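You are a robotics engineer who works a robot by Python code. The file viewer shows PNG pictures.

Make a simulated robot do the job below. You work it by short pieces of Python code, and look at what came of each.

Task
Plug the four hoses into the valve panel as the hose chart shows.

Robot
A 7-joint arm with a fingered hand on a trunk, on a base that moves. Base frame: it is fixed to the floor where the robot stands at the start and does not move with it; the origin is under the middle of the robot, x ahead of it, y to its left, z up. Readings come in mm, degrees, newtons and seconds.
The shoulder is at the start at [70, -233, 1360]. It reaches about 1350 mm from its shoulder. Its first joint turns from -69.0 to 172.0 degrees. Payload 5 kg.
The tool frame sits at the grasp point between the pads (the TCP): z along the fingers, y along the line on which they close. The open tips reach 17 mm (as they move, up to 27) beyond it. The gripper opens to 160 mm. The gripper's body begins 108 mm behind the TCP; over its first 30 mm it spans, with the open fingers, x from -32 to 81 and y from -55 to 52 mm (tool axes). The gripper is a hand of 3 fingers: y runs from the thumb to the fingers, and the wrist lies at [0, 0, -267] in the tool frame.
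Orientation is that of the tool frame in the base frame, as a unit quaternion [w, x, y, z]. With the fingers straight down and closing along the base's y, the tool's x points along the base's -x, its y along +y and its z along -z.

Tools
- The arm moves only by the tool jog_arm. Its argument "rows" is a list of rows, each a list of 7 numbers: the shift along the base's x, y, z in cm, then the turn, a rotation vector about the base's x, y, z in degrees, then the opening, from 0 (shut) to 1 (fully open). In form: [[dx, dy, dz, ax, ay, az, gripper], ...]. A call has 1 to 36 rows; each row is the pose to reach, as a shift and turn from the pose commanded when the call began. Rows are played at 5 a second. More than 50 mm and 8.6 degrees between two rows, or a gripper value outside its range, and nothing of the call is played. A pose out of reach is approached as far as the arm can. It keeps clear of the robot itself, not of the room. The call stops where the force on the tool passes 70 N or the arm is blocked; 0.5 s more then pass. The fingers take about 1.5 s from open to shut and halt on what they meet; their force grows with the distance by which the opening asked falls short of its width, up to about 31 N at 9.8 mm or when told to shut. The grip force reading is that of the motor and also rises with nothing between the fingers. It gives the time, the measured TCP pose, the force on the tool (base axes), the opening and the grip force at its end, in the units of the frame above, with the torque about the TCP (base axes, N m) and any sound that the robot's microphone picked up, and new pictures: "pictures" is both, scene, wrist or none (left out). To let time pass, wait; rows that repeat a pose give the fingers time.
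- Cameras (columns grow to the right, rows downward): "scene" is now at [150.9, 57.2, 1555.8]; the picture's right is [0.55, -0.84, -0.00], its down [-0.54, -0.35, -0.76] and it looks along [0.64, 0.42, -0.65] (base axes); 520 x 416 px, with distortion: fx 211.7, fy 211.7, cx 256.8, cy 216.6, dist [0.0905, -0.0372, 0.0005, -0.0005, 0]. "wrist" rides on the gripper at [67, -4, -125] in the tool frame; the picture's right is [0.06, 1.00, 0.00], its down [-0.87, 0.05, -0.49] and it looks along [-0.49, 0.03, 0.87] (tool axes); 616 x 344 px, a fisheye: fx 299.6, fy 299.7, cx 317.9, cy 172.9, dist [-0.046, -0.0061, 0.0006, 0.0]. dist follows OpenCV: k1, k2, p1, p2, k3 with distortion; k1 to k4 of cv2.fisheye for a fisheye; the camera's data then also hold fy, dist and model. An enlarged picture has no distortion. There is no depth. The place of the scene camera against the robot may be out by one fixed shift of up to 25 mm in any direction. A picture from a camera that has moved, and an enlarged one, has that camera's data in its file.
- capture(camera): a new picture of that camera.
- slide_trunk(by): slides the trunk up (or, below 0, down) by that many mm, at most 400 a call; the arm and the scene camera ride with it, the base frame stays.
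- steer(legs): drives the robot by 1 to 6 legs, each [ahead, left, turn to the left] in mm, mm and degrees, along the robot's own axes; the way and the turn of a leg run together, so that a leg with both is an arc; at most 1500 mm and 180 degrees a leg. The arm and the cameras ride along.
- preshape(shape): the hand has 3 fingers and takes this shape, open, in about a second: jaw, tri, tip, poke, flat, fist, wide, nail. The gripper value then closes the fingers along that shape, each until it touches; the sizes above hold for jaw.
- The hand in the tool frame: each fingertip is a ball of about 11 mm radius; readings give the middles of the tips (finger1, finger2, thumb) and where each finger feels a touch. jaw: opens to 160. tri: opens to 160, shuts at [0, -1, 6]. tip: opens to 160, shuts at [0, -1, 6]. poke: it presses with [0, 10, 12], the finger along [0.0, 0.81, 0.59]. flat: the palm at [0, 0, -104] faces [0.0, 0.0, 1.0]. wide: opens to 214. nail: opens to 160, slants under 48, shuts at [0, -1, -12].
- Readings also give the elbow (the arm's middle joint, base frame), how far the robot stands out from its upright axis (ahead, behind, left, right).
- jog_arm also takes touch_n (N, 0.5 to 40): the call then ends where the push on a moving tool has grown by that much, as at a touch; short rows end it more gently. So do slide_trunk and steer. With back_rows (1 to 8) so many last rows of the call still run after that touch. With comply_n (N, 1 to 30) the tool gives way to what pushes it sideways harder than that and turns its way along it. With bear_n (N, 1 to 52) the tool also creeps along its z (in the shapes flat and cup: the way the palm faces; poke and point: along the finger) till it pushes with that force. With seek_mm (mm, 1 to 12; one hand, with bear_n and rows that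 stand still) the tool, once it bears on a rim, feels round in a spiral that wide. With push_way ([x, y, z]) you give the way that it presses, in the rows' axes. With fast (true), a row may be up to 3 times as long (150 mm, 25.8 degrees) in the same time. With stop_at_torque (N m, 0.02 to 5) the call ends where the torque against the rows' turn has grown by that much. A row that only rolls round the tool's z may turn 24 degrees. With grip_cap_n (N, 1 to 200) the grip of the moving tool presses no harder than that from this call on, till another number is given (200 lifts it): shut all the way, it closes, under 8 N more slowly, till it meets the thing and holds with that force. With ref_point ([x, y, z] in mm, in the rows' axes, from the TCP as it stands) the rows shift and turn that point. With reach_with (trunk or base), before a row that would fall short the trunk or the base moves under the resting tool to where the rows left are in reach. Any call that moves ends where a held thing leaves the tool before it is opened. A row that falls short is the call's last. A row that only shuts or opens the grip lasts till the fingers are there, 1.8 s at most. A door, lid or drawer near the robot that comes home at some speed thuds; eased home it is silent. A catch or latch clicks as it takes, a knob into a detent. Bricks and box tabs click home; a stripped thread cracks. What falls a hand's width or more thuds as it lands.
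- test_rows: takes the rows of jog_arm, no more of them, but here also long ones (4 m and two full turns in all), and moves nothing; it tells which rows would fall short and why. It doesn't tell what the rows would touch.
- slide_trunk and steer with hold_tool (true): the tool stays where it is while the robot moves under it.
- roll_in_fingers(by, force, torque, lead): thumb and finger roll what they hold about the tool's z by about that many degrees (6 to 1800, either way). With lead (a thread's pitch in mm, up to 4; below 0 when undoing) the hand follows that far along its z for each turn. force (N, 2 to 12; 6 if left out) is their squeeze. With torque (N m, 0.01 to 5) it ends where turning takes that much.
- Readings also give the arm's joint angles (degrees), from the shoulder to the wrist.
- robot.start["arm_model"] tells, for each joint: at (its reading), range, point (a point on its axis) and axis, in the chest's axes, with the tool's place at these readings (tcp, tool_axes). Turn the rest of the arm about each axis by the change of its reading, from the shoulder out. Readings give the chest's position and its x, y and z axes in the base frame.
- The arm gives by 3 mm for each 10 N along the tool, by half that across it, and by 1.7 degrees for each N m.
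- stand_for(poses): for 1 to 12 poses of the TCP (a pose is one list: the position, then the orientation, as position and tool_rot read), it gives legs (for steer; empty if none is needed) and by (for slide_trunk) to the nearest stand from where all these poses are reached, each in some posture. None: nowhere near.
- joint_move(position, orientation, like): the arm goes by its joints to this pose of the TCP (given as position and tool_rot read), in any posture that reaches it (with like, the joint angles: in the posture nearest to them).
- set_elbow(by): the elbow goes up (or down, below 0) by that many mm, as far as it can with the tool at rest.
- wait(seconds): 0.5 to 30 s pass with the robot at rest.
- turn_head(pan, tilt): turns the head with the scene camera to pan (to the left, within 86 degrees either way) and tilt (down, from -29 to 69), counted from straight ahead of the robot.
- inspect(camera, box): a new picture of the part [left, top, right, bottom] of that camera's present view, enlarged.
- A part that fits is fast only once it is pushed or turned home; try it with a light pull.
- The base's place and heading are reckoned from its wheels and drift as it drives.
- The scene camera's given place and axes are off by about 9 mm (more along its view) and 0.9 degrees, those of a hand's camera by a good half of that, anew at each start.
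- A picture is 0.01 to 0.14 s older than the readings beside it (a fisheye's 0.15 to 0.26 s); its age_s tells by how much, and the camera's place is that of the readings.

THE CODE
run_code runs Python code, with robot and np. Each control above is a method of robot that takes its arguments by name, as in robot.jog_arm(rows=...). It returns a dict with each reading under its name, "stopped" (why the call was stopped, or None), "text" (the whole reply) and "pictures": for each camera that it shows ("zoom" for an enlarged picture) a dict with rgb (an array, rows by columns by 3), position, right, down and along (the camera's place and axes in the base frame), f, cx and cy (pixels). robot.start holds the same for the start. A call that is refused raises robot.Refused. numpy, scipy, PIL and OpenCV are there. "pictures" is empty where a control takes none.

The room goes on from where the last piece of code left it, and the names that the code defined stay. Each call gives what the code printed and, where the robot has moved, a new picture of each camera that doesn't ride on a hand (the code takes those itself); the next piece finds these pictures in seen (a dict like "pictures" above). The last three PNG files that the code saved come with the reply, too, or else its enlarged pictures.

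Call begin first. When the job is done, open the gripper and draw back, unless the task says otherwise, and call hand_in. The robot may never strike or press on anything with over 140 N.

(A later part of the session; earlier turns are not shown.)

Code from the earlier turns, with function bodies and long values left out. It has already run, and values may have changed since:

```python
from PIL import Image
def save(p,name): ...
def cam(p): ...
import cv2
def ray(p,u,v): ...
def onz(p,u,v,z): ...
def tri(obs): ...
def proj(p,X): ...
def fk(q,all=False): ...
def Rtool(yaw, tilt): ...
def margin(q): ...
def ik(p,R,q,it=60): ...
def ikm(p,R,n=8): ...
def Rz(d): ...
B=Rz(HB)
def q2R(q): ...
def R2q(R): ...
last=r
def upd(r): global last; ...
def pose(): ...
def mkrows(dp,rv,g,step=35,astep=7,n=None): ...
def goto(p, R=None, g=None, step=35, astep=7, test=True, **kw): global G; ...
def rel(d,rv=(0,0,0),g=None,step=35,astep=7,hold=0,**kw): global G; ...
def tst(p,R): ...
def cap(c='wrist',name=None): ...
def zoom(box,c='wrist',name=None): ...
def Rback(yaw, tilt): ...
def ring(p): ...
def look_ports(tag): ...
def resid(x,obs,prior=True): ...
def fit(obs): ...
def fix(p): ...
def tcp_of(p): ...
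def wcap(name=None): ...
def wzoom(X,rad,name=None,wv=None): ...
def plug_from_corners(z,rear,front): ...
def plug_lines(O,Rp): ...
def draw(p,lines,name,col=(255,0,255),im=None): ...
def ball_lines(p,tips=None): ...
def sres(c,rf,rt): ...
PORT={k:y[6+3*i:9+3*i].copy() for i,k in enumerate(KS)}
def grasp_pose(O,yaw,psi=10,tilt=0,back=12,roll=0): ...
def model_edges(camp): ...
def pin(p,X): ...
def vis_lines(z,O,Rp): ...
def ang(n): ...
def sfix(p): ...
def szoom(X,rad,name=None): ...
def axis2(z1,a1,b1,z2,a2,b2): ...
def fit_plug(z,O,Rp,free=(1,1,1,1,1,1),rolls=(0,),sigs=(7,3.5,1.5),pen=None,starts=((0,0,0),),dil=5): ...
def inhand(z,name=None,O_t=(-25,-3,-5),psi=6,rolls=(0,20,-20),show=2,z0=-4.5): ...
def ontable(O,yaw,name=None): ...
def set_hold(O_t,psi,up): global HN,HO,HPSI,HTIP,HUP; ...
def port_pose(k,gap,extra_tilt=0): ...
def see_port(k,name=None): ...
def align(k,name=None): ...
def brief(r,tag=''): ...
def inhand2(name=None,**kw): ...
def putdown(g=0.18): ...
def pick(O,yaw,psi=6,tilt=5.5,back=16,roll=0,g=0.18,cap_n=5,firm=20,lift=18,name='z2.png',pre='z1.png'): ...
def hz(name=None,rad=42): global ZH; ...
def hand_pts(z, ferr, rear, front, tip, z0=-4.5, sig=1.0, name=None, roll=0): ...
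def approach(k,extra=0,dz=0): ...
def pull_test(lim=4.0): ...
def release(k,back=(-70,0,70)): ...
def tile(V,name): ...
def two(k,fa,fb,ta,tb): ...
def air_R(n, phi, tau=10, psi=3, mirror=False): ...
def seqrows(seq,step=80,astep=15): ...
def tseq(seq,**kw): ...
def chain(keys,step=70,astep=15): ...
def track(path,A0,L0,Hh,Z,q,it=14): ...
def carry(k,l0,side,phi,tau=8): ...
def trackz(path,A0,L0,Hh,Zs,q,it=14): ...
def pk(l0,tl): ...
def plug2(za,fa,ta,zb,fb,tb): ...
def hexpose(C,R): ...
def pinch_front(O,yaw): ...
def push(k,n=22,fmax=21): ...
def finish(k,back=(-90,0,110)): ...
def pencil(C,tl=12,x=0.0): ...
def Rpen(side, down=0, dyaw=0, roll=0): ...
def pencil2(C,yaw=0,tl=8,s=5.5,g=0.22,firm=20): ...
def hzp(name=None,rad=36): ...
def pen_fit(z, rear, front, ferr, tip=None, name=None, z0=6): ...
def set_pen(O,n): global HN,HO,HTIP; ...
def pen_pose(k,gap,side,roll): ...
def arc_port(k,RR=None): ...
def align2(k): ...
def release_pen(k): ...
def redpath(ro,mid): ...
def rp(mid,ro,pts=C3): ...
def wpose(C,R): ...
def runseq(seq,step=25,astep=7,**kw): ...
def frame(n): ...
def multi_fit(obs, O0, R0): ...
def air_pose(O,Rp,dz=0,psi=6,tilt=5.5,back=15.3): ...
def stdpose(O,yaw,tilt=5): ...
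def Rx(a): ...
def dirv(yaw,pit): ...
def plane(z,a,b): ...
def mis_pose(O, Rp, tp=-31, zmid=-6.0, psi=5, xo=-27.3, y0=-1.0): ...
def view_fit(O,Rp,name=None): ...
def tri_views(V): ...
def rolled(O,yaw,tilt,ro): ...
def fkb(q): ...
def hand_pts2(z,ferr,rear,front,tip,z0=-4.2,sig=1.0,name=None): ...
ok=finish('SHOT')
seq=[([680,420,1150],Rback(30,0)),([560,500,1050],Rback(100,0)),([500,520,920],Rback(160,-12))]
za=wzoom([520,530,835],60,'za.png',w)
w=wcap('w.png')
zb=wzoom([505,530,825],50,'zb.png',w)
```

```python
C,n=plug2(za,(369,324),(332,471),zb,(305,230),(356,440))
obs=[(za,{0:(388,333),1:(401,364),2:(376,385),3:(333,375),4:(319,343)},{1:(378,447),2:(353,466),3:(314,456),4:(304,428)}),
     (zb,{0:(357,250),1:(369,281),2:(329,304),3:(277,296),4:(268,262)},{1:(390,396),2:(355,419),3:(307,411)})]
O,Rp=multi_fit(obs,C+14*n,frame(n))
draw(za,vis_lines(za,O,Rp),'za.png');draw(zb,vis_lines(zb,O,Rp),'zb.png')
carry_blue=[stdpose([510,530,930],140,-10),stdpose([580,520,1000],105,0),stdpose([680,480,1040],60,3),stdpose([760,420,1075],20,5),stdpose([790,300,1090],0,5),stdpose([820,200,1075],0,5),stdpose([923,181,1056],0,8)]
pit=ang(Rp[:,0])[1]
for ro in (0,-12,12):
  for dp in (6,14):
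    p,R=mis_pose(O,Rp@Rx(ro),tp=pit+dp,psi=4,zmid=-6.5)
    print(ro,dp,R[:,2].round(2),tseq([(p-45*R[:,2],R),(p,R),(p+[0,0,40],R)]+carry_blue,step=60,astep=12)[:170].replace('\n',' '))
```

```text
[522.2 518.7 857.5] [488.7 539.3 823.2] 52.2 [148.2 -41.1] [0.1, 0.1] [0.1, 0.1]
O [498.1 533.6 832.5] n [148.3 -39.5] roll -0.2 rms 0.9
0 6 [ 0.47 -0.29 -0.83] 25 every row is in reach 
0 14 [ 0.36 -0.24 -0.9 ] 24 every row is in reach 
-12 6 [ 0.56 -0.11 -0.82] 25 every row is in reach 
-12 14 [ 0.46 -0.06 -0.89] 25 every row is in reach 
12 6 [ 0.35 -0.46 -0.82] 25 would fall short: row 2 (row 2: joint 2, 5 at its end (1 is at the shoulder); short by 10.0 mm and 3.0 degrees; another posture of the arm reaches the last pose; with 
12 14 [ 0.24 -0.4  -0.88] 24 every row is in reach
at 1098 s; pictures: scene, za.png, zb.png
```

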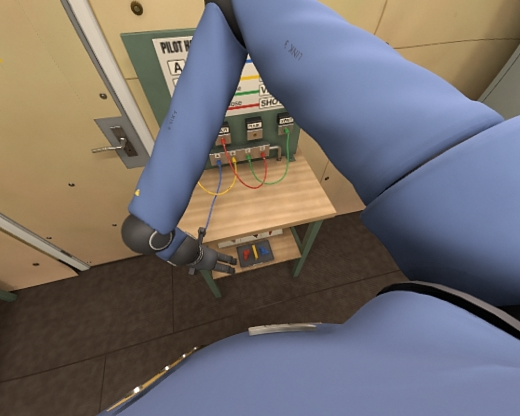

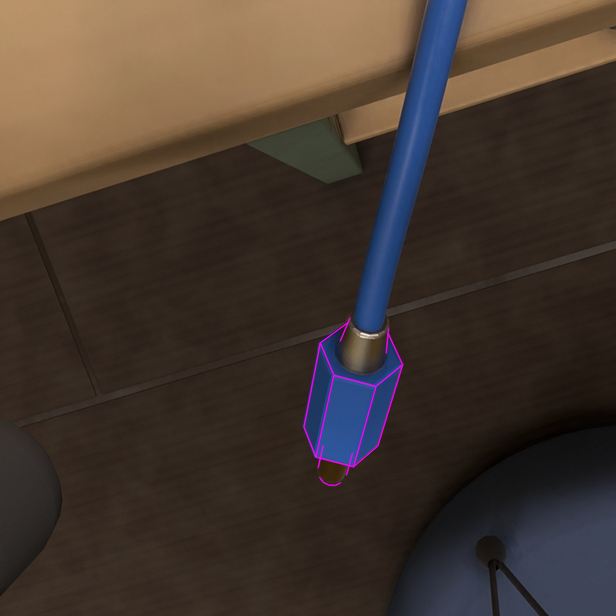

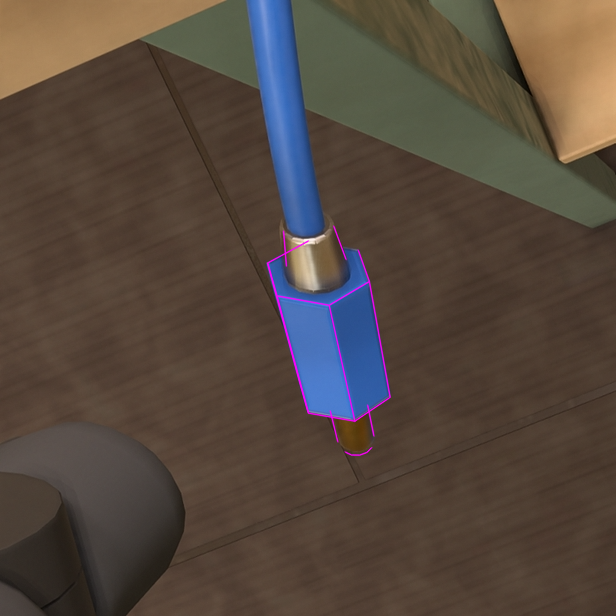

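```python
p,R=mis_pose(O,Rp,tp=pit+6,psi=4,zmid=-6.5);print(p,R.T@(O-p),R.T@Rp[:,0])
brief(rel([0,0,5],g=0.18,hold=5))
runseq([(p-60*R[:,2],R)],step=20,astep=5);runseq([(p-30*R[:,2],R)],step=8,touch_n=3)
z,O1,Rp1=view_fit(O,Rp,'z1.png');P,Rt=tcp_of(z)
c=z['position'];Oc=c+(O1-c)*1.022;print('scaled',Oc,P,p-30*R[:,2]);w=wcap('w.png')
X,e=tri([(za,*pin(za,O)),(zb,*pin(zb,O)),(z,*pin(z,O1))]);print(X,e)
```

```text
[519.26930853 519.9172414  843.86974876] [-27.14356594  -2.38117818  -4.43537802] [-0.99209929 -0.06975647  0.10427384]
 t 1100.1 pos [455.1 469.7 918.4] F [-0.3  0.1  0.3] T [ 0.   -0.03  0.01] w 48.8 gf 0.0 q [100, -8, -126, 128, -68, -20, -22]  {}
 t 1101.7 pos [492.  534.7 894.7] F [ 0.2 -0.4  0.8] T [0.   0.06 0.01] w 29.2 gf 0.1 q [96, -24, -128, 115, -83, -17, -12]  {}
 t 1103.2 pos [504.7 528.  869.5] F [0.1 0.7 0.3] T [0. 0. 0.] w 29.2 gf 0.1 q [94, -24, -131, 112, -83, -19, -13]  {}
0.420 [499.3 533.2 833.9] [148.9 -42.1]
scaled [499.27623525 533.08405096 830.14177684] [503.96790927 527.16603645 868.64743833] [505.24436464 528.75048992 868.87524154]
[498.55584601 533.26007108 833.67542131] [0.3, 0.5, 0.7]
at 1104 s; pictures: scene, z1.png, w.png
```

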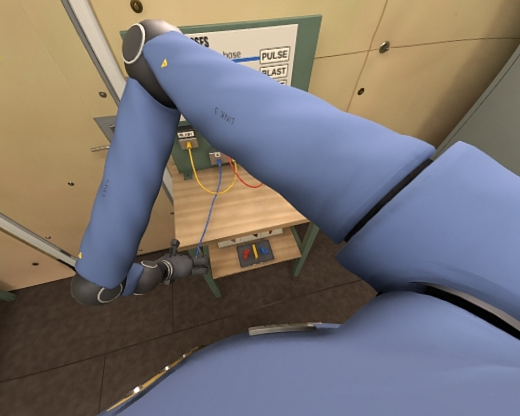

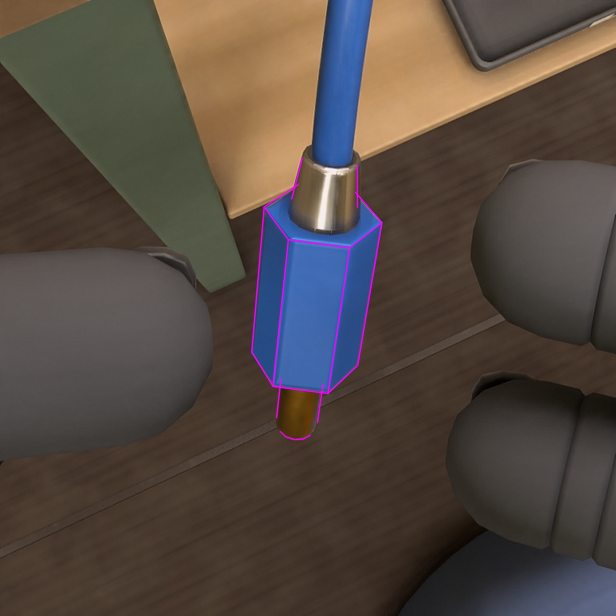

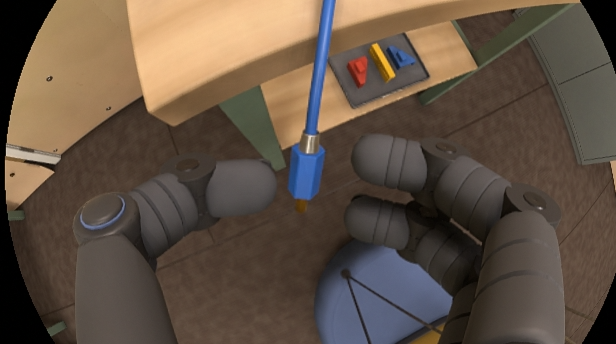

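```python
print('elbow',B.T@np.array(last['elbow']))
O=np.array([499.2,533.2,832.0]);Rp=frame(dirv(148.6,-40.5));p,_=mis_pose(O,Rp,tp=-33.5,psi=3.7,zmid=-6.3)
print(tseq([(B.T@pose()[0]+p-P,R)],step=5)[:200])
r=rel(p-P,step=5,touch_n=3);brief(r)
upd(robot.wait(seconds=1));z=hz();P,Rt=tcp_of(z);print(P-p,Rt.T@(O-P),Rt.T@Rp[:,0],last['fingertips'])
draw(z,vis_lines(z,O,Rp),'z1.png')
```

```text
elbow [ 570.27469221  426.55670834 1452.9       ]
7 every row is in reach

 t 1105.7 pos [520.2 522.1 844.9] F [ 0.2  0.9 -0.8] T [ 0.01 -0.    0.01] w 29.2 gf 0.2 q [92, -23, -133, 110, -81, -21, -15]  {}
[-0.95043002  0.52974053  2.05331549] [-27.32594012  -2.4559457   -1.55702172] [-0.99011342 -0.06790832  0.12241184] [[15.0, 25.0, -10.9], [-15.2, 25.0, -10.9], [0.3, -27.4, -12.9]]
at 1107 s; pictures: scene, z1.png
```

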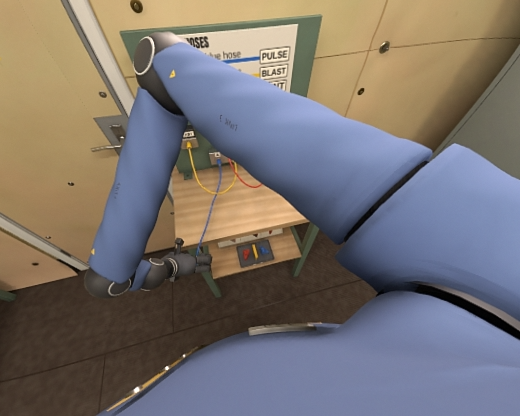

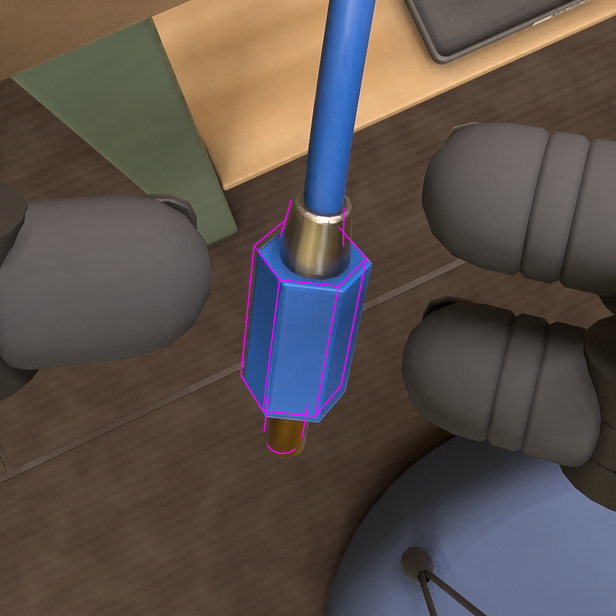

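```python
r=rel(1.3*Rt[:,2],hold=2);upd(robot.wait(seconds=.5));z=hz('z1.png');P,Rt=tcp_of(z);print(Rt.T@(O-P))
r=rel([0,0,0],g=0,hold=5,grip_cap_n=5);upd(robot.wait(seconds=1));brief(last,'shut');z=hz('z2.png')
assert all(t is not None for t in last['touch'])
r=rel([0,0,0],g=0,hold=4,grip_cap_n=12);upd(robot.wait(seconds=1));brief(last)
r=rel([0,0,0],g=0,hold=4,grip_cap_n=20);upd(robot.wait(seconds=2));brief(last);z=hz('z3.png')
```

```text
[-27.82719343  -3.04908144  -4.30872767]
shut t 1110.9 pos [521.  521.  843.7] F [0.4 0.2 0.6] T [0.03 0.01 0.  ] w 3.1 gf 4.6 q [92, -23, -133, 110, -81, -21, -15]  {'touch': [[10.2, 0.6, -7.4], [-14.5, 4.2, -2.4], [-3.6, -10.0, -5.6]]}
 t 1113.1 pos [521.  521.  843.7] F [-0.1  0.2 -0.1] T [ 0.    0.02 -0.03] w 2.3 gf 11.3 q [92, -23, -133, 110, -81, -21, -15]  {'touch': [[8.9, 2.5, -7.4], [-16.3, 3.7, -2.2], [-4.0, -10.4, -3.6]]}
 t 1116.4 pos [521.  521.  843.7] F [ 0.1 -0.4 -0.1] T [ 0.02  0.01 -0.03] w 1.0 gf 14.0 q [92, -23, -133, 110, -81, -21, -15]  {'touch': [[9.3, 1.8, -7.6], [-16.1, 4.2, -2.2], [-3.7, -9.6, -3.8]]}
at 1116 s; pictures: scene, z1.png, z2.png, z3.png
```

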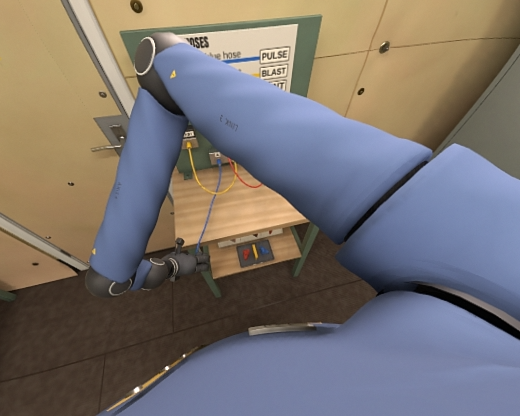

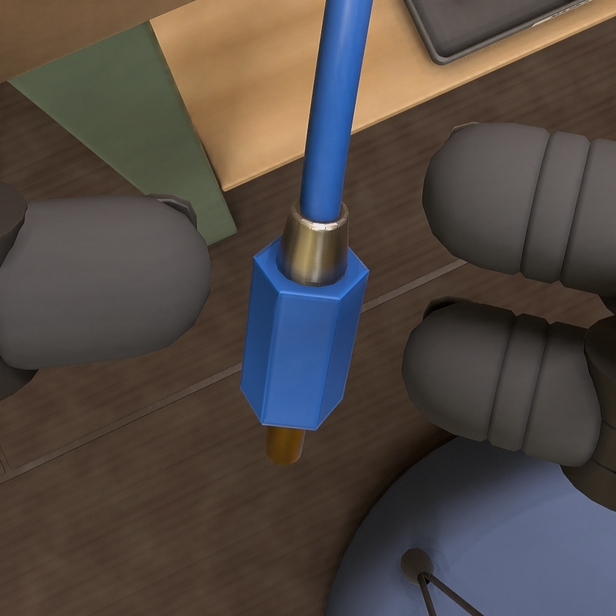

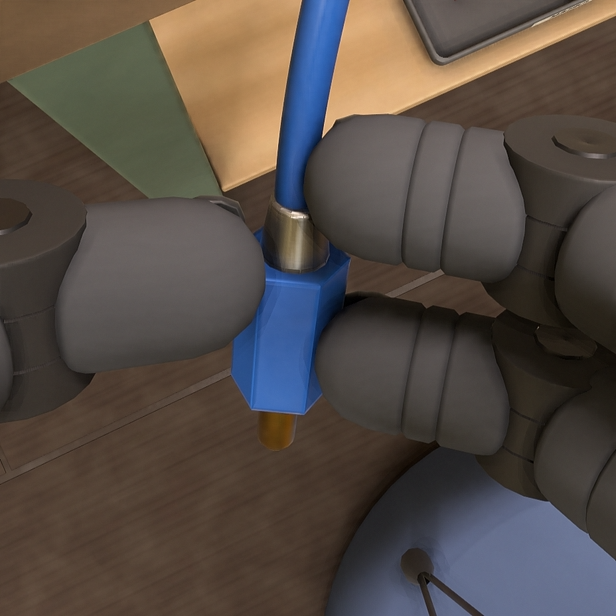

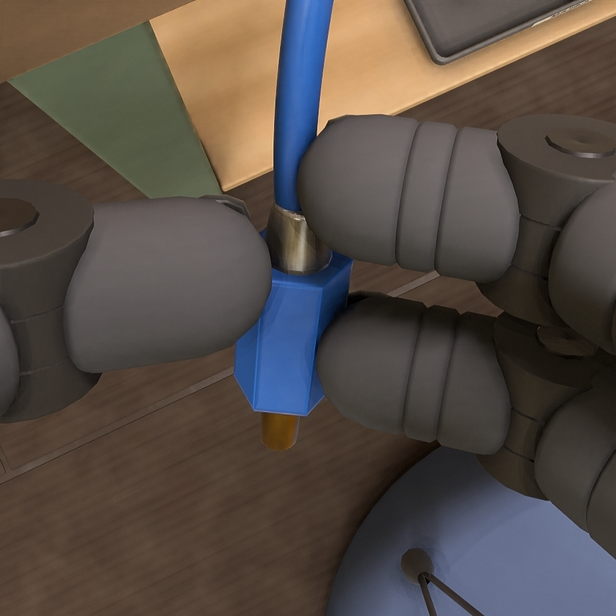

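```python
r=rel([0,0,0],g=0.18,hold=4);upd(robot.wait(seconds=2));brief(last)
z=hz('z1.png');P,Rt=tcp_of(z);print(Rt.T@(O-P))
s_,O1,Rp1=fit_plug(z,O,Rp,sigs=(7,3.5,1.5),starts=[(0,0,0),(2,0,1),(-2,0,-1)])[0];print(s_,O1,Rt.T@(O1-P),Rt.T@Rp1[:,0]);draw(z,vis_lines(z,O1,Rp1),'z1.png')
```

```text
t 1120.2 pos [521.  521.1 843.7] F [-0.  -0.2  0.4] T [ 0.02  0.01 -0.01] w 28.3 gf 0.1 q [92, -23, -133, 110, -81, -21, -15]  {}
[-27.82719343  -3.04908144  -4.30872767]
0.4260097432413508 [499.88500134 537.05566744 836.21190831] [-26.4542696   -6.57644744  -8.63831047] [-0.98966128 -0.0727158   0.12397974]
at 1120 s; pictures: scene, z1.png
```

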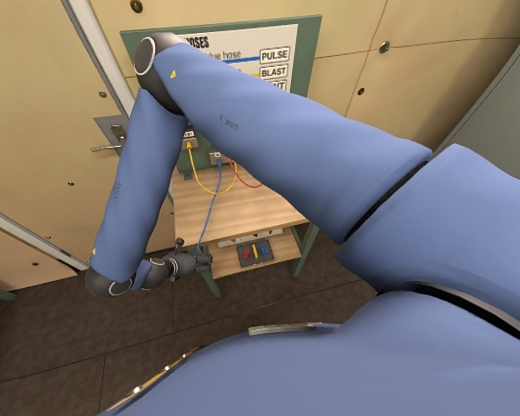

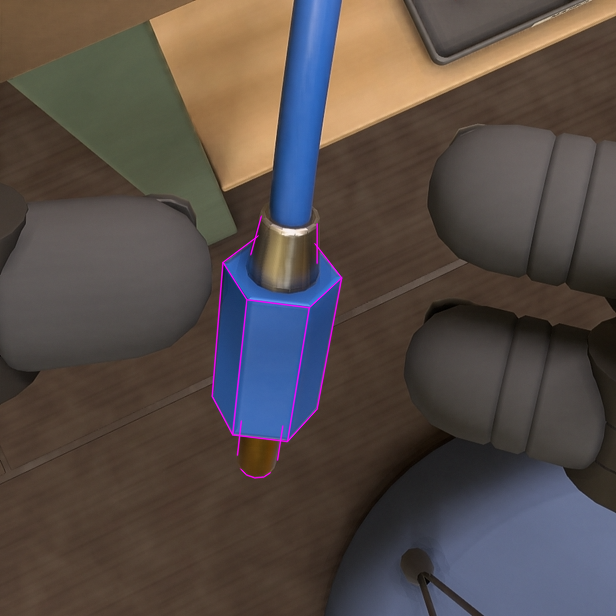

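```python
c=z['position'];O=c+(O1-c)*1.015;Rp=Rp1
d=Rt@(Rt.T@(O-P)-[-26.0,-1.3,-3.8]);print(d)
r=rel(d,step=3,hold=2);upd(robot.wait(seconds=.7));brief(last)
z=hz();P,Rt=tcp_of(z);print(Rt.T@(O-P));draw(z,vis_lines(z,O,Rp),'z1.png')
```

```text
[-0.31192348  6.32893965  1.43225673]
 t 1122.0 pos [520.  527.6 844.9] F [-0.2  0.1  0.1] T [ 0.02 -0.01 -0.03] w 28.3 gf 0.0 q [93, -23, -132, 110, -82, -20, -15]  {}
[-24.41596868  -0.27670883  -3.43685442]
at 1122 s; pictures: scene, z1.png
```

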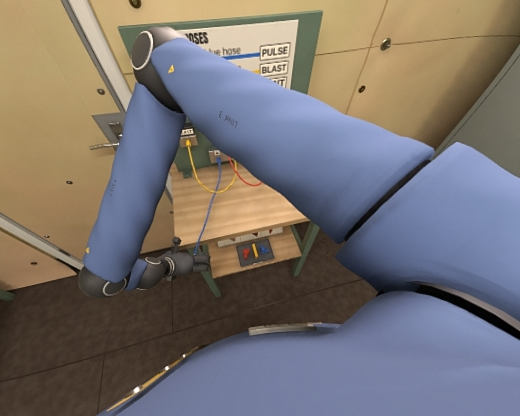

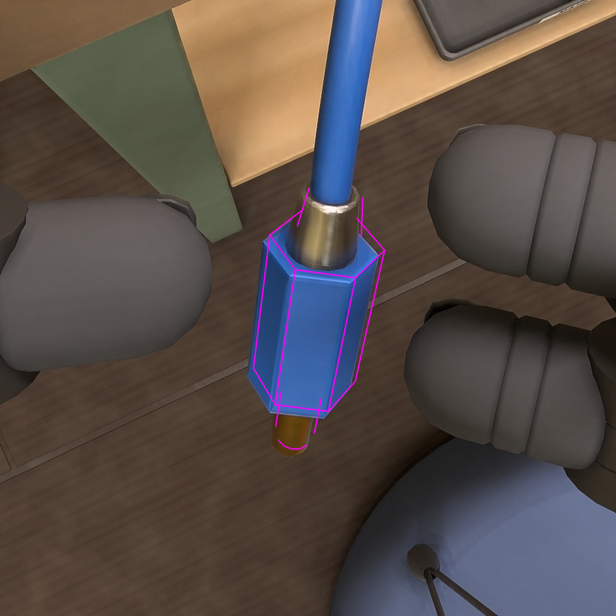

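```python
r=rel([0,0,0],g=0,hold=5,grip_cap_n=5);upd(robot.wait(seconds=1));brief(last,'shut');z=hz('z1.png')
assert all(t is not None for t in last['touch'])
r=rel([0,0,0],g=0,hold=4,grip_cap_n=12);upd(robot.wait(seconds=1));brief(last);z=hz('z2.png')
r=rel([0,0,0],g=0,hold=4,grip_cap_n=20);upd(robot.wait(seconds=2));brief(last);z=hz('z3.png')
```

```text
shut t 1125.2 pos [520.1 527.6 844.9] F [ 0.2 -0.4  0.5] T [-0.03 -0.    0.03] w 6.5 gf 5.3 q [93, -23, -132, 110, -82, -20, -15]  {'touch': [[11.9, 4.8, -7.1], [-9.7, 6.6, -2.9], [-3.0, -9.2, -5.0]]}
 t 1127.3 pos [520.1 527.6 844.9] F [ 0.2 -0.3 -0.6] T [0.01 0.01 0.04] w 4.8 gf 11.7 q [93, -23, -132, 110, -82, -20, -15]  {'touch': [[10.3, 4.2, -6.3], [-12.1, 6.2, -2.3], [-3.7, -8.2, -4.4]]}
 t 1130.4 pos [520.1 527.5 844.9] F [-0.3 -0.   0.1] T [0.01 0.01 0.01] w 3.4 gf 19.8 q [93, -23, -132, 110, -82, -20, -15]  {'touch': [[10.8, 3.7, -4.5], [-13.4, 5.9, -3.4], [-3.9, -7.6, -3.3]]}
at 1130 s; pictures: scene, z1.png, z2.png, z3.png
```

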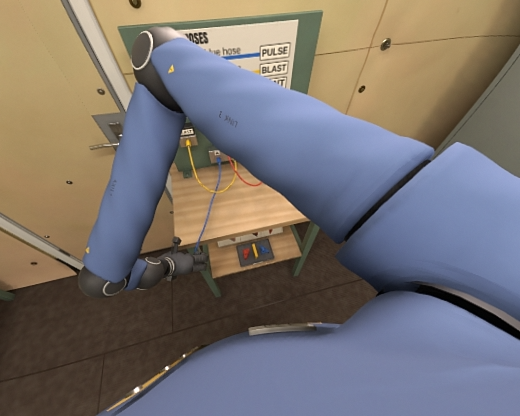

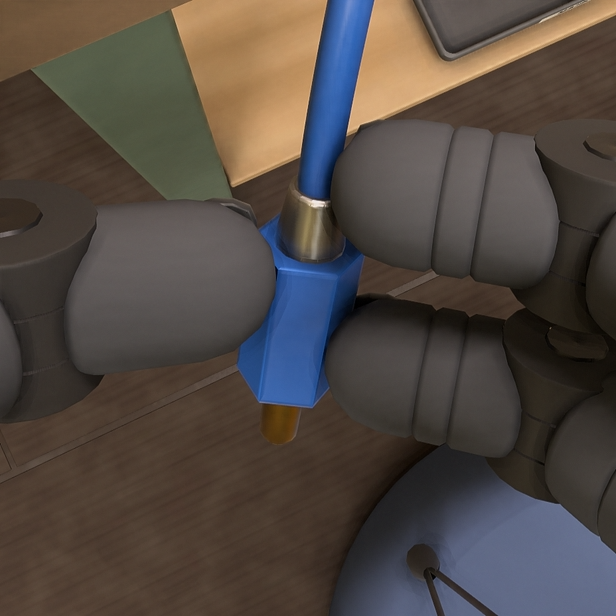

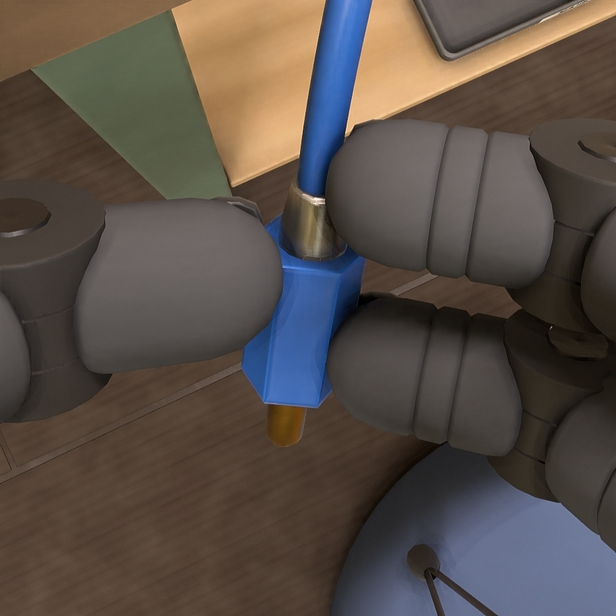

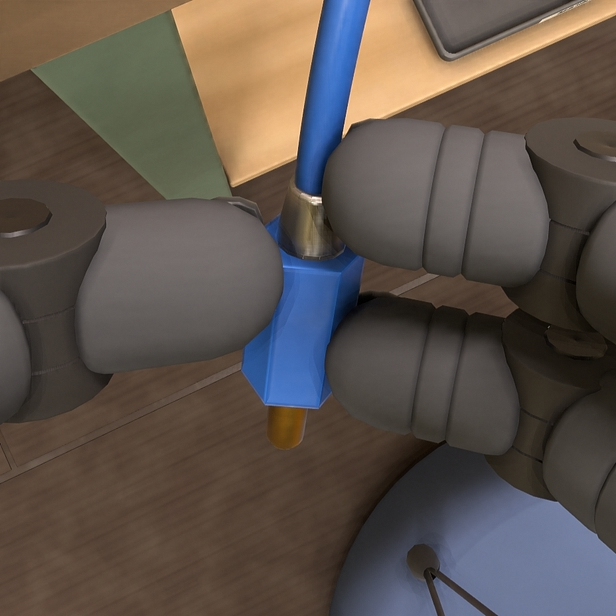

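```python
P,Rt=pose();P=B.T@P;Rt=B.T@Rt
path=[(P+[0,0,40],Rt)]+carry_blue
print(tseq(path,step=50,astep=10)[:200])
ok=runseq(path[:4],step=20,astep=5,touch_n=4)
upd(robot.wait(seconds=.5));w=wcap('w.png');z=hz('z1.png');s=szoom([760,330,970],240,'s.png')
```

```text
27 every row is in reach

 t 1132.5 pos [519.8 529.1 883.3] F [-1.4 -0.2 -0.7] T [ 0.02  0.02 -0.02] w 3.4 gf 19.6 q [98, -24, -130, 113, -80, -17, -14]  {'touch': [[10.9, 4.3, -5.1], [-13.3, 7.2, -3.9], [-3.4, -8.3, -3.4]]}
 t 1135.3 pos [530.  509.4 935.1] F [-0.1  0.9  0.9] T [0.   0.01 0.02] w 3.7 gf 19.8 q [100, -2, -120, 118, -68, -8, -23]  {'touch': [[10.6, 4.1, -5.2], [-12.8, 5.9, -3.7], [-4.4, -8.0, -4.3]]}
 t 1139.2 pos [584.9 493.8 997.1] F [-1.3 -0.5  0.1] T [-0.03 -0.02 -0.03] w 3.7 gf 20.2 q [102, 10, -113, 115, -66, 2, -2]  {'touch': [[10.0, 4.9, -5.6], [-13.0, 6.3, -3.5], [-3.7, -8.1, -3.6]]}
 t 1143.5 pos [ 665.1  456.8 1036.4] F [ 0.2  0.9 -0.4] T [-0.   -0.01  0.01] w 3.7 gf 19.9 q [102, 17, -109, 110, -69, 4, 32]  {'touch': [[9.6, 4.3, -3.6], [-12.9, 6.2, -2.5], [-3.6, -7.9, -3.9]]}
at 1144 s; pictures: scene, w.png, z1.png, s.png
```

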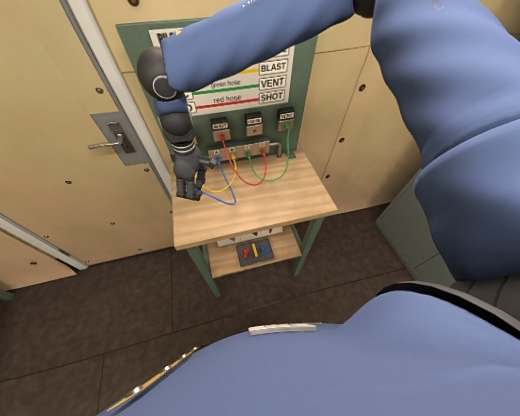

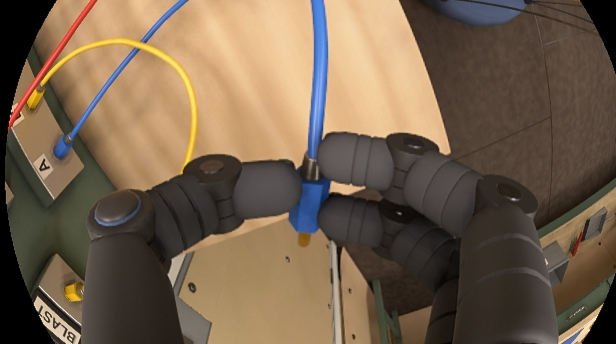

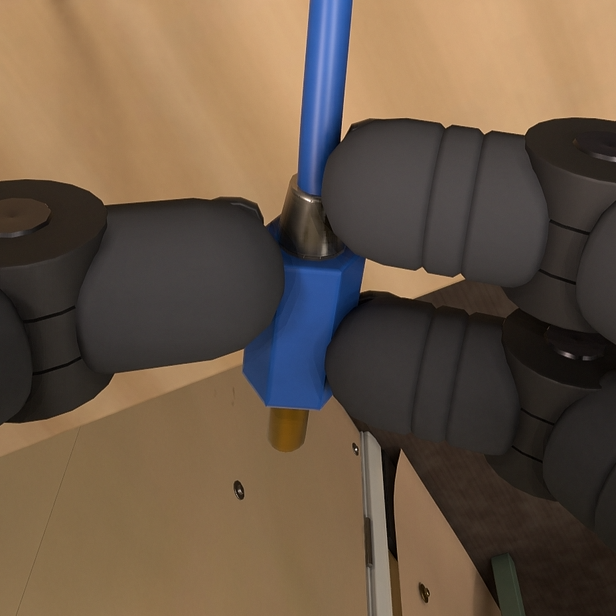

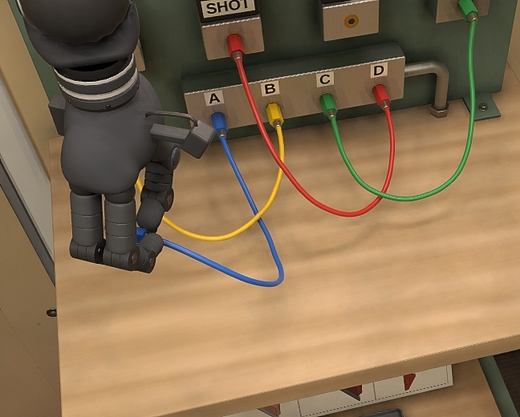

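```python
ok=runseq([stdpose([745,410,1075],22,5),stdpose([770,300,1090],0,5)],step=20,astep=5,touch_n=4)
upd(robot.wait(seconds=1));w=wcap('w.png');z=hz('z1.png');s=szoom([760,280,970],240,'s.png')
```

```text
t 1148.5 pos [ 718.8  402.3 1071.5] F [-0.3 -0.1  0.1] T [ 0.01 -0.03  0.  ] w 3.7 gf 19.9 q [105, 22, -110, 109, -70, 4, 64]  {'touch': [[10.1, 3.8, -4.2], [-13.0, 5.6, -3.5], [-4.3, -7.8, -3.8]]}
 t 1153.1 pos [ 743.8  302.2 1085.5] F [0.3 0.  0.2] T [-0.01 -0.01 -0.01] w 3.7 gf 19.8 q [109, 29, -114, 109, -70, 6, 79]  {'touch': [[9.9, 4.0, -2.8], [-13.7, 6.2, -3.9], [-4.0, -7.9, -4.1]]}
at 1154 s; pictures: scene, w.png, z1.png, s.png
```

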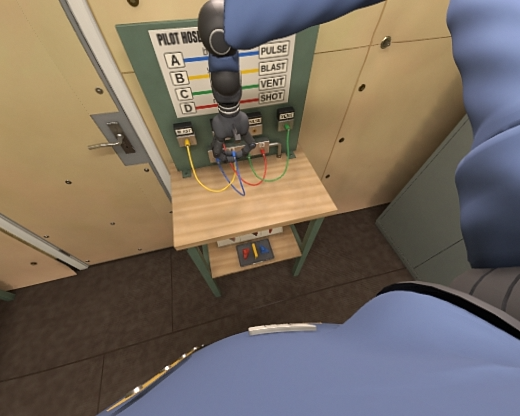

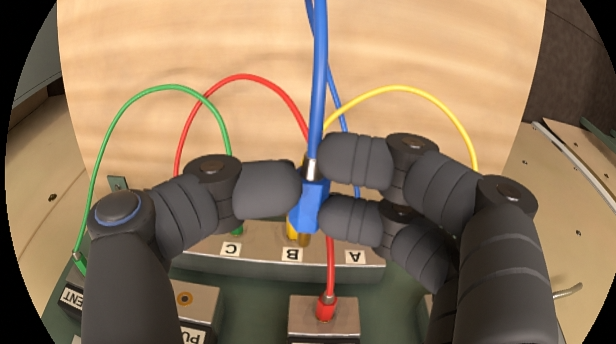

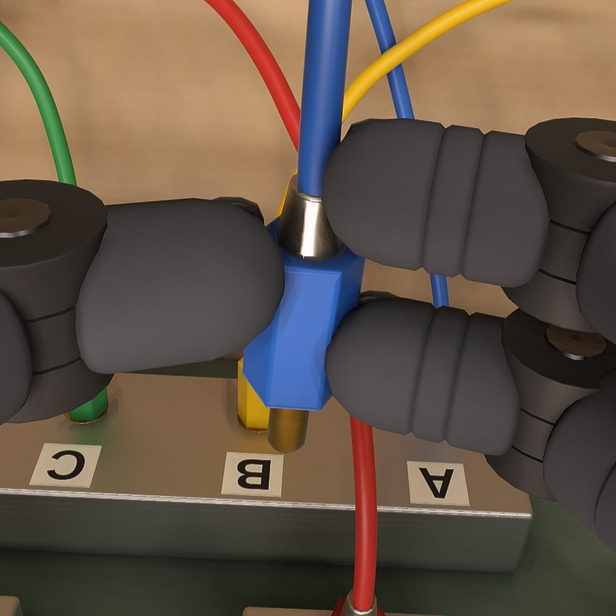

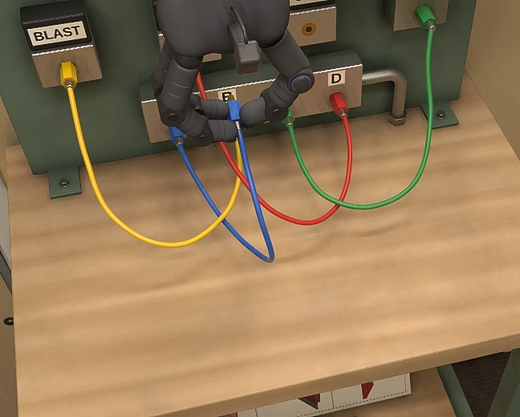

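```python
ok=runseq([stdpose([795,200,1078],0,5),stdpose([850,181,1058],0,5)],step=20,astep=5,touch_n=4)
upd(robot.wait(seconds=1));w=wcap('w.png');z=hz('z1.png');s=szoom([780,240,980],240,'s.png')
```

```text
t 1158.7 pos [ 766.3  201.5 1073.4] F [-0.9 -0.2 -0.1] T [ 0.   -0.03  0.03] w 3.7 gf 20.0 q [110, 37, -118, 108, -69, 5, 69]  {'touch': [[10.4, 3.6, -3.4], [-12.6, 6.2, -3.9], [-4.2, -8.5, -3.7]]}
 t 1161.6 pos [ 824.1  182.5 1053.5] F [-0.1 -0.9 -0.4] T [0.02 0.01 0.01] w 3.7 gf 20.2 q [107, 35, -119, 99, -67, 6, 62]  {'touch': [[10.4, 3.8, -4.1], [-13.6, 6.2, -3.7], [-4.1, -8.3, -3.8]]}
at 1163 s; pictures: scene, w.png, z1.png, s.png
```

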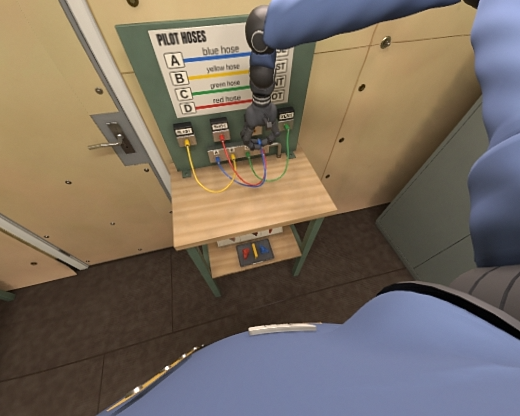

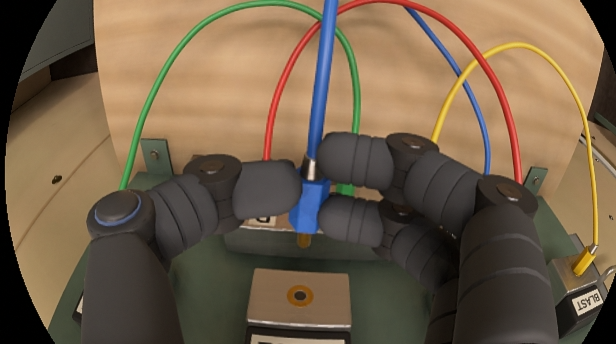

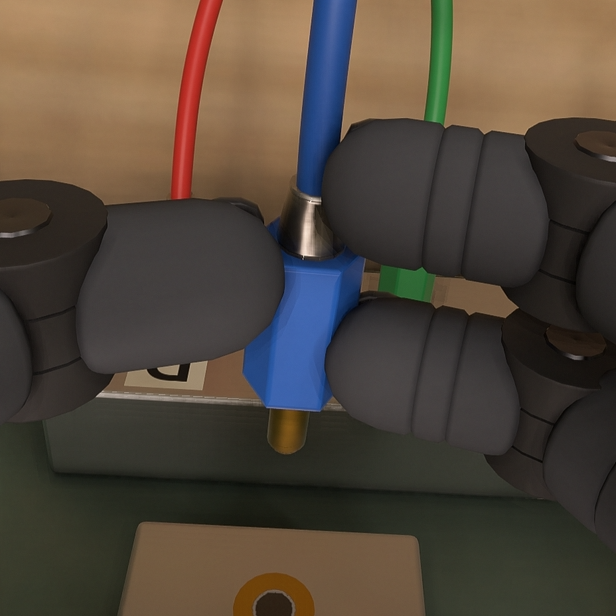

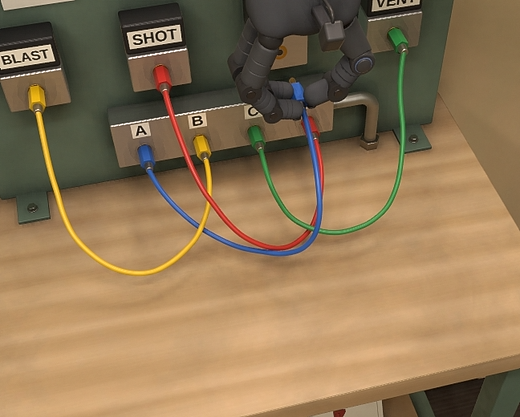

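```python
v=hand_pts2(z,(312,198),(312,268.5),(294,408.5),(286,453),z0=-3.9,name='z1.png')
set_hold(v[:3],v[3],v[4])
approach('PULSE')
```

```text
O [-26.1  -2.1  -2.1] psi,up,roll [ 2.2 -4.2 -5.5] res [ 0.3 -0.4 -0.6  0.5  0.7 -0.2 -0.4  0.1  0.1]
port seen [ 922.5  180.7 1056.1] tip [ 892.7  182.  1055.7] axis [-0.3  0.2]
port seen [ 922.5  181.5 1055.6] tip [ 902.4  181.2 1055.7] axis [-0.4  0.1]
[20.1  0.3 -0.2]
near t 1167.6 pos [ 877.5  182.5 1052. ] F [-0.3  1.3 -0.8] T [ 0.01 -0.03  0.01] w 3.7 gf 20.5 q [106, 32, -119, 90, -67, 10, 55]  {'touch': [[10.4, 4.2, -4.7], [-13.1, 6.4, -3.8], [-4.1, -8.0, -3.3]]}
enter t 1169.8 pos [ 885.6  181.6 1052.7] F [ 0.4 -1.  -0.5] T [ 0.02  0.01 -0.04] w 3.2 gf 19.9 q [106, 31, -119, 88, -67, 10, 55] STOP:stopped in row 8: the force on the tool changed by as much a {'touch': [[10.0, 4.0, -3.7], [-11.7, 5.9, -4.2], [-4.3, -7.6, -4.0]]}
 t 1170.3 pos [ 885.5  181.6 1052.7] F [ 0.3 -0.8 -0.7] T [ 0.02 -0.02  0.  ] w 3.2 gf 20.2 q [106, 31, -119, 88, -67, 10, 55]  {'touch': [[10.1, 4.0, -4.1], [-11.8, 6.0, -4.5], [-3.8, -8.0, -4.4]]}
depth 4.6 5.0
at 1170 s; pictures: scene, z1.png, z2.png, z3.png
```

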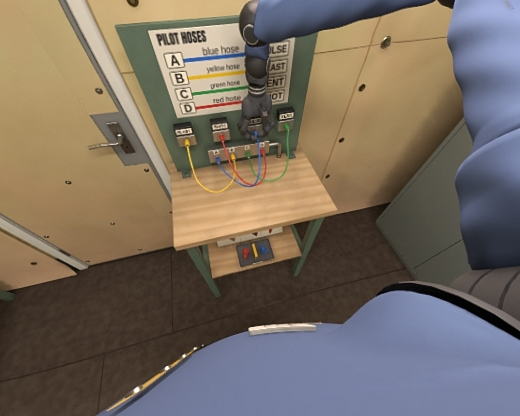

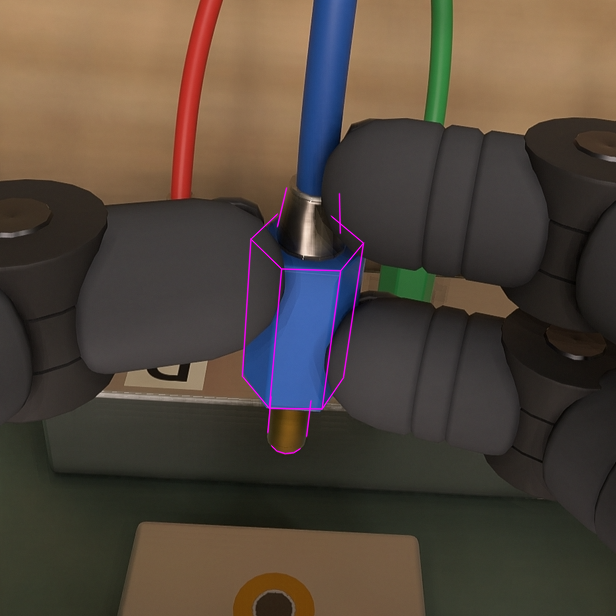

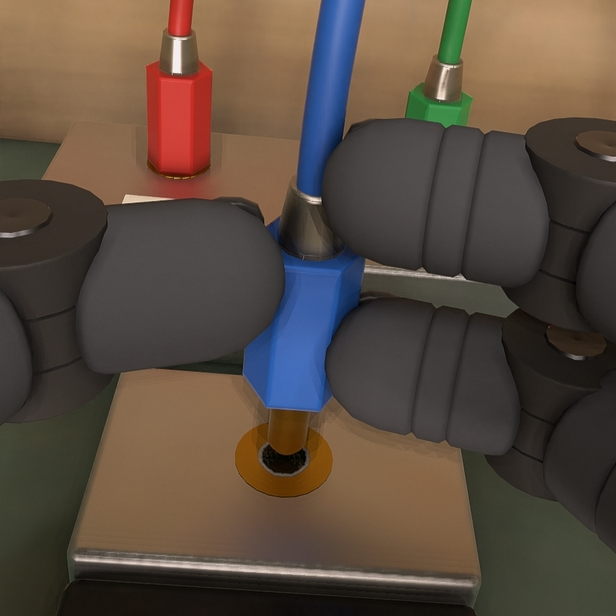

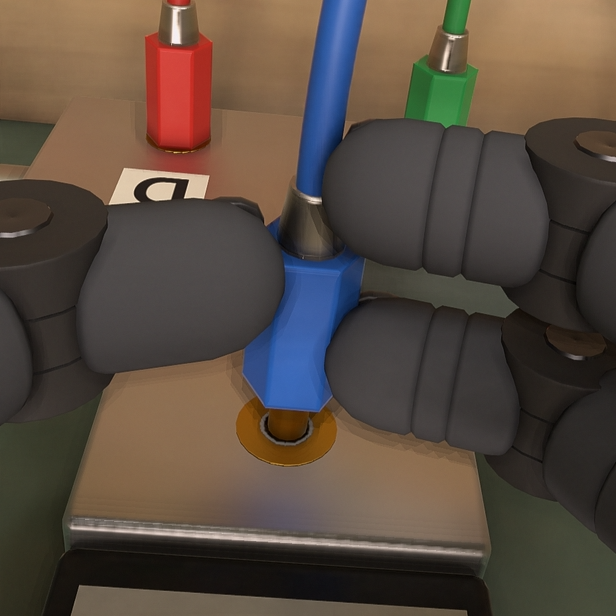

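```python
ok=finish('PULSE');print(ok)
s=szoom([780,240,980],240,'s.png')
```

```text
0 depth 5.3 [-2.9 -0.5  0.3] 3.2 19.7  
1 depth 6.0 [-4.7 -0.6 -1.7] 3.2 20.0  
2 depth 7.3 [-3.4  0.1  0. ] 3.2 19.9  
3 depth 9.3 [-2.8  1.1 -0.3] 3.2 20.1  
4 depth 9.2 [-3.4 -0.  -0.7] 3.2 20.0  
5 depth 9.8 [-5.4  0.1 -0.8] 3.2 20.1  
6 depth 10.3 [-6.6 -0.3  0.3] 3.2 20.1  
7 depth 10.0 [-7.9  0.1 -0.2] 3.2 20.2  
8 depth 11.1 [-10.1   0.1   0.3] 3.2 20.2  
9 depth 11.4 [-12.2  -0.4   1.5] 3.2 19.4  
10 depth 13.3 [-12.8  -0.2   1. ] 3.2 19.8  
11 depth 13.6 [-15.2  -0.9   1.6] 3.5 20.3  
12 depth 15.1 [-9.7  0.7 -0.2] 3.6 19.8 snap 
 t 1181.9 pos [ 895.7  181.  1051.9] F [-9.7  0.7 -0.2] T [ 0.02 -0.06  0.03] w 3.6 gf 19.8 q [106, 30, -119, 86, -67, 11, 53]  {'touch': [[10.3, 3.8, -4.6], [-12.9, 6.6, -3.5], [-3.9, -8.0, -4.2]], 'heard': 'snap'}
 t 1182.6 pos [ 895.9  181.  1051.8] F [-10.5  -1.3  -0.3] T [-0.01 -0.06 -0.02] w 3.6 gf 20.3 q [106, 30, -119, 86, -67, 11, 53]  {'touch': [[11.2, 4.5, -5.4], [-12.9, 5.9, -4.3], [-4.2, -7.7, -5.2]]}
pull 896.0 [-8.1  0.8  0.8]  
pull 896.0 [-7.8  0.   1.1]  
pull 895.9 [-4.4  0.6  1. ]  
pull 895.9 [-2.9 -0.5 -0.8]  
pull 895.8 [ 2.9  1.  -0.2]  
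pull 895.6 [ 4.8 -0.4 -1.8]  
 t 1189.1 pos [ 895.1  181.3 1051.9] F [ 0.3 -0.5  0.3] T [-0.02 -0.04 -0.01] w 28.6 gf 0.1 q [106, 31, -119, 86, -67, 11, 54]  {}
 t 1190.6 pos [ 882.7  181.7 1073.8] F [ 1.1 -1.   0. ] T [-0.   -0.01 -0.02] w 28.6 gf 0.0 q [107, 32, -118, 89, -69, 11, 54]  {}
True
at 1193 s; pictures: scene, w1.png, z1.png, s.png
```

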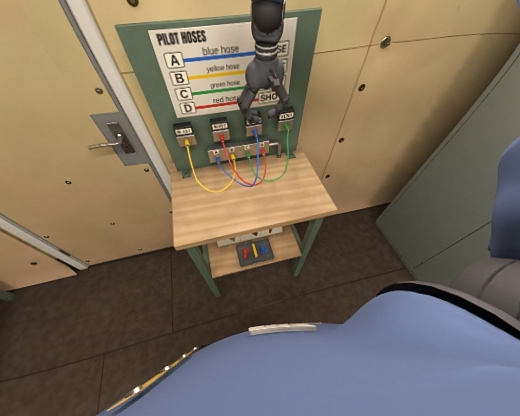

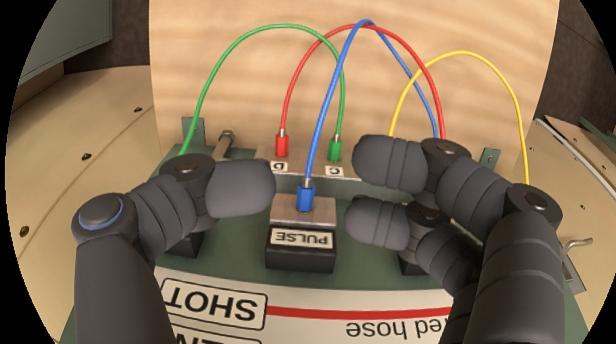

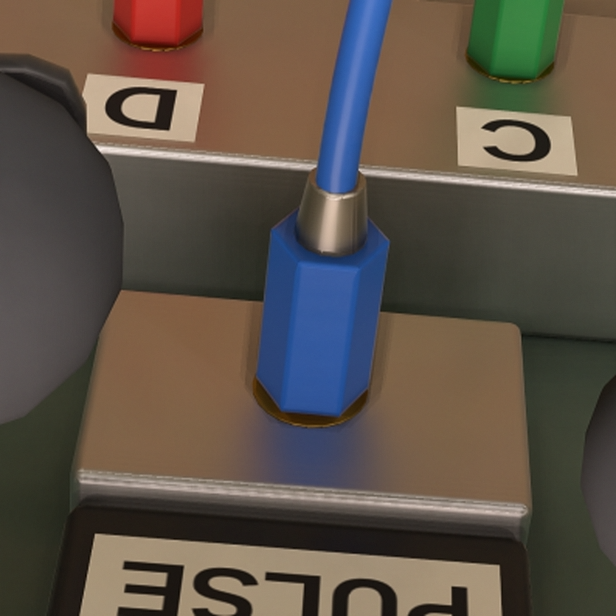

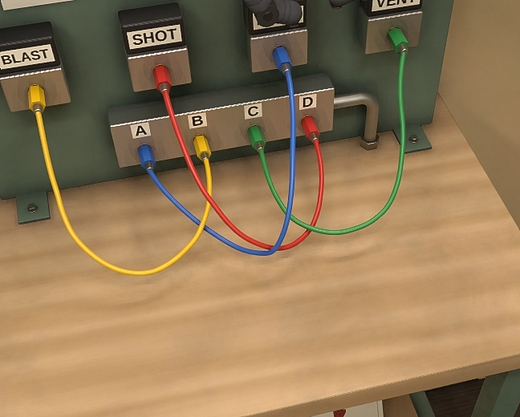

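```python
brief(rel([0,0,0],g=0.9,hold=6))
V={}
for ks,l in ((['VENT'],40),(['D','PULSE'],163),(['C'],216),(['B','SHOT'],303),(['A'],356),(['BLAST'],461)):
    r=goto([845,l,1165],Rback(0,0),step=25,touch_n=5);assert not r['stopped'];upd(robot.wait(seconds=.7));wv=wcap()
    for k in ks: V[k]=wzoom(PORT[k]-[14,0,0],30,None,wv)
def tile4(ks,name): Image.fromarray(np.vstack([np.hstack([cv2.resize(V[k]['rgb'],(500,500)) for k in ks[i:i+2]]) for i in (0,2)])).save(name)
tile4(['A','B','C','D'],'t1.png');tile4(['PULSE','BLAST','VENT','SHOT'],'t2.png')
for k,z in V.items():
    s_,O1,Rp1=fit_plug(z,PORT[k],np.eye(3),free=(1,1,0,1,0,0),rolls=(0,20,40),sigs=(6,3,1.5))[0]
    print(k,'%.2f'%s_,(O1-PORT[k]).round(1))
```

```text
t 1195.5 pos [ 793.9  182.1 1184.1] F [-0.1 -0.2 -0.9] T [ 0.02  0.02 -0.03] w 144.0 gf 0.0 q [119, 37, -119, 104, -72, 16, 63]  {}
VENT 0.27 [-2.6 -0.9 -0.4]
D 0.36 [-2.6  0.5  0.5]
PULSE 0.30 [-2.8  0.4  0.5]
C 0.37 [-1.7  1.2  0. ]
B 0.38 [-1.2 -1.6 -0.6]
SHOT 0.27 [-0.4 -0.8 -0. ]
A 0.36 [-0.8 -0.3 -0. ]
BLAST 0.29 [ 0.1  0.8 -0. ]
at 1225 s; pictures: scene, t1.png, t2.png
```

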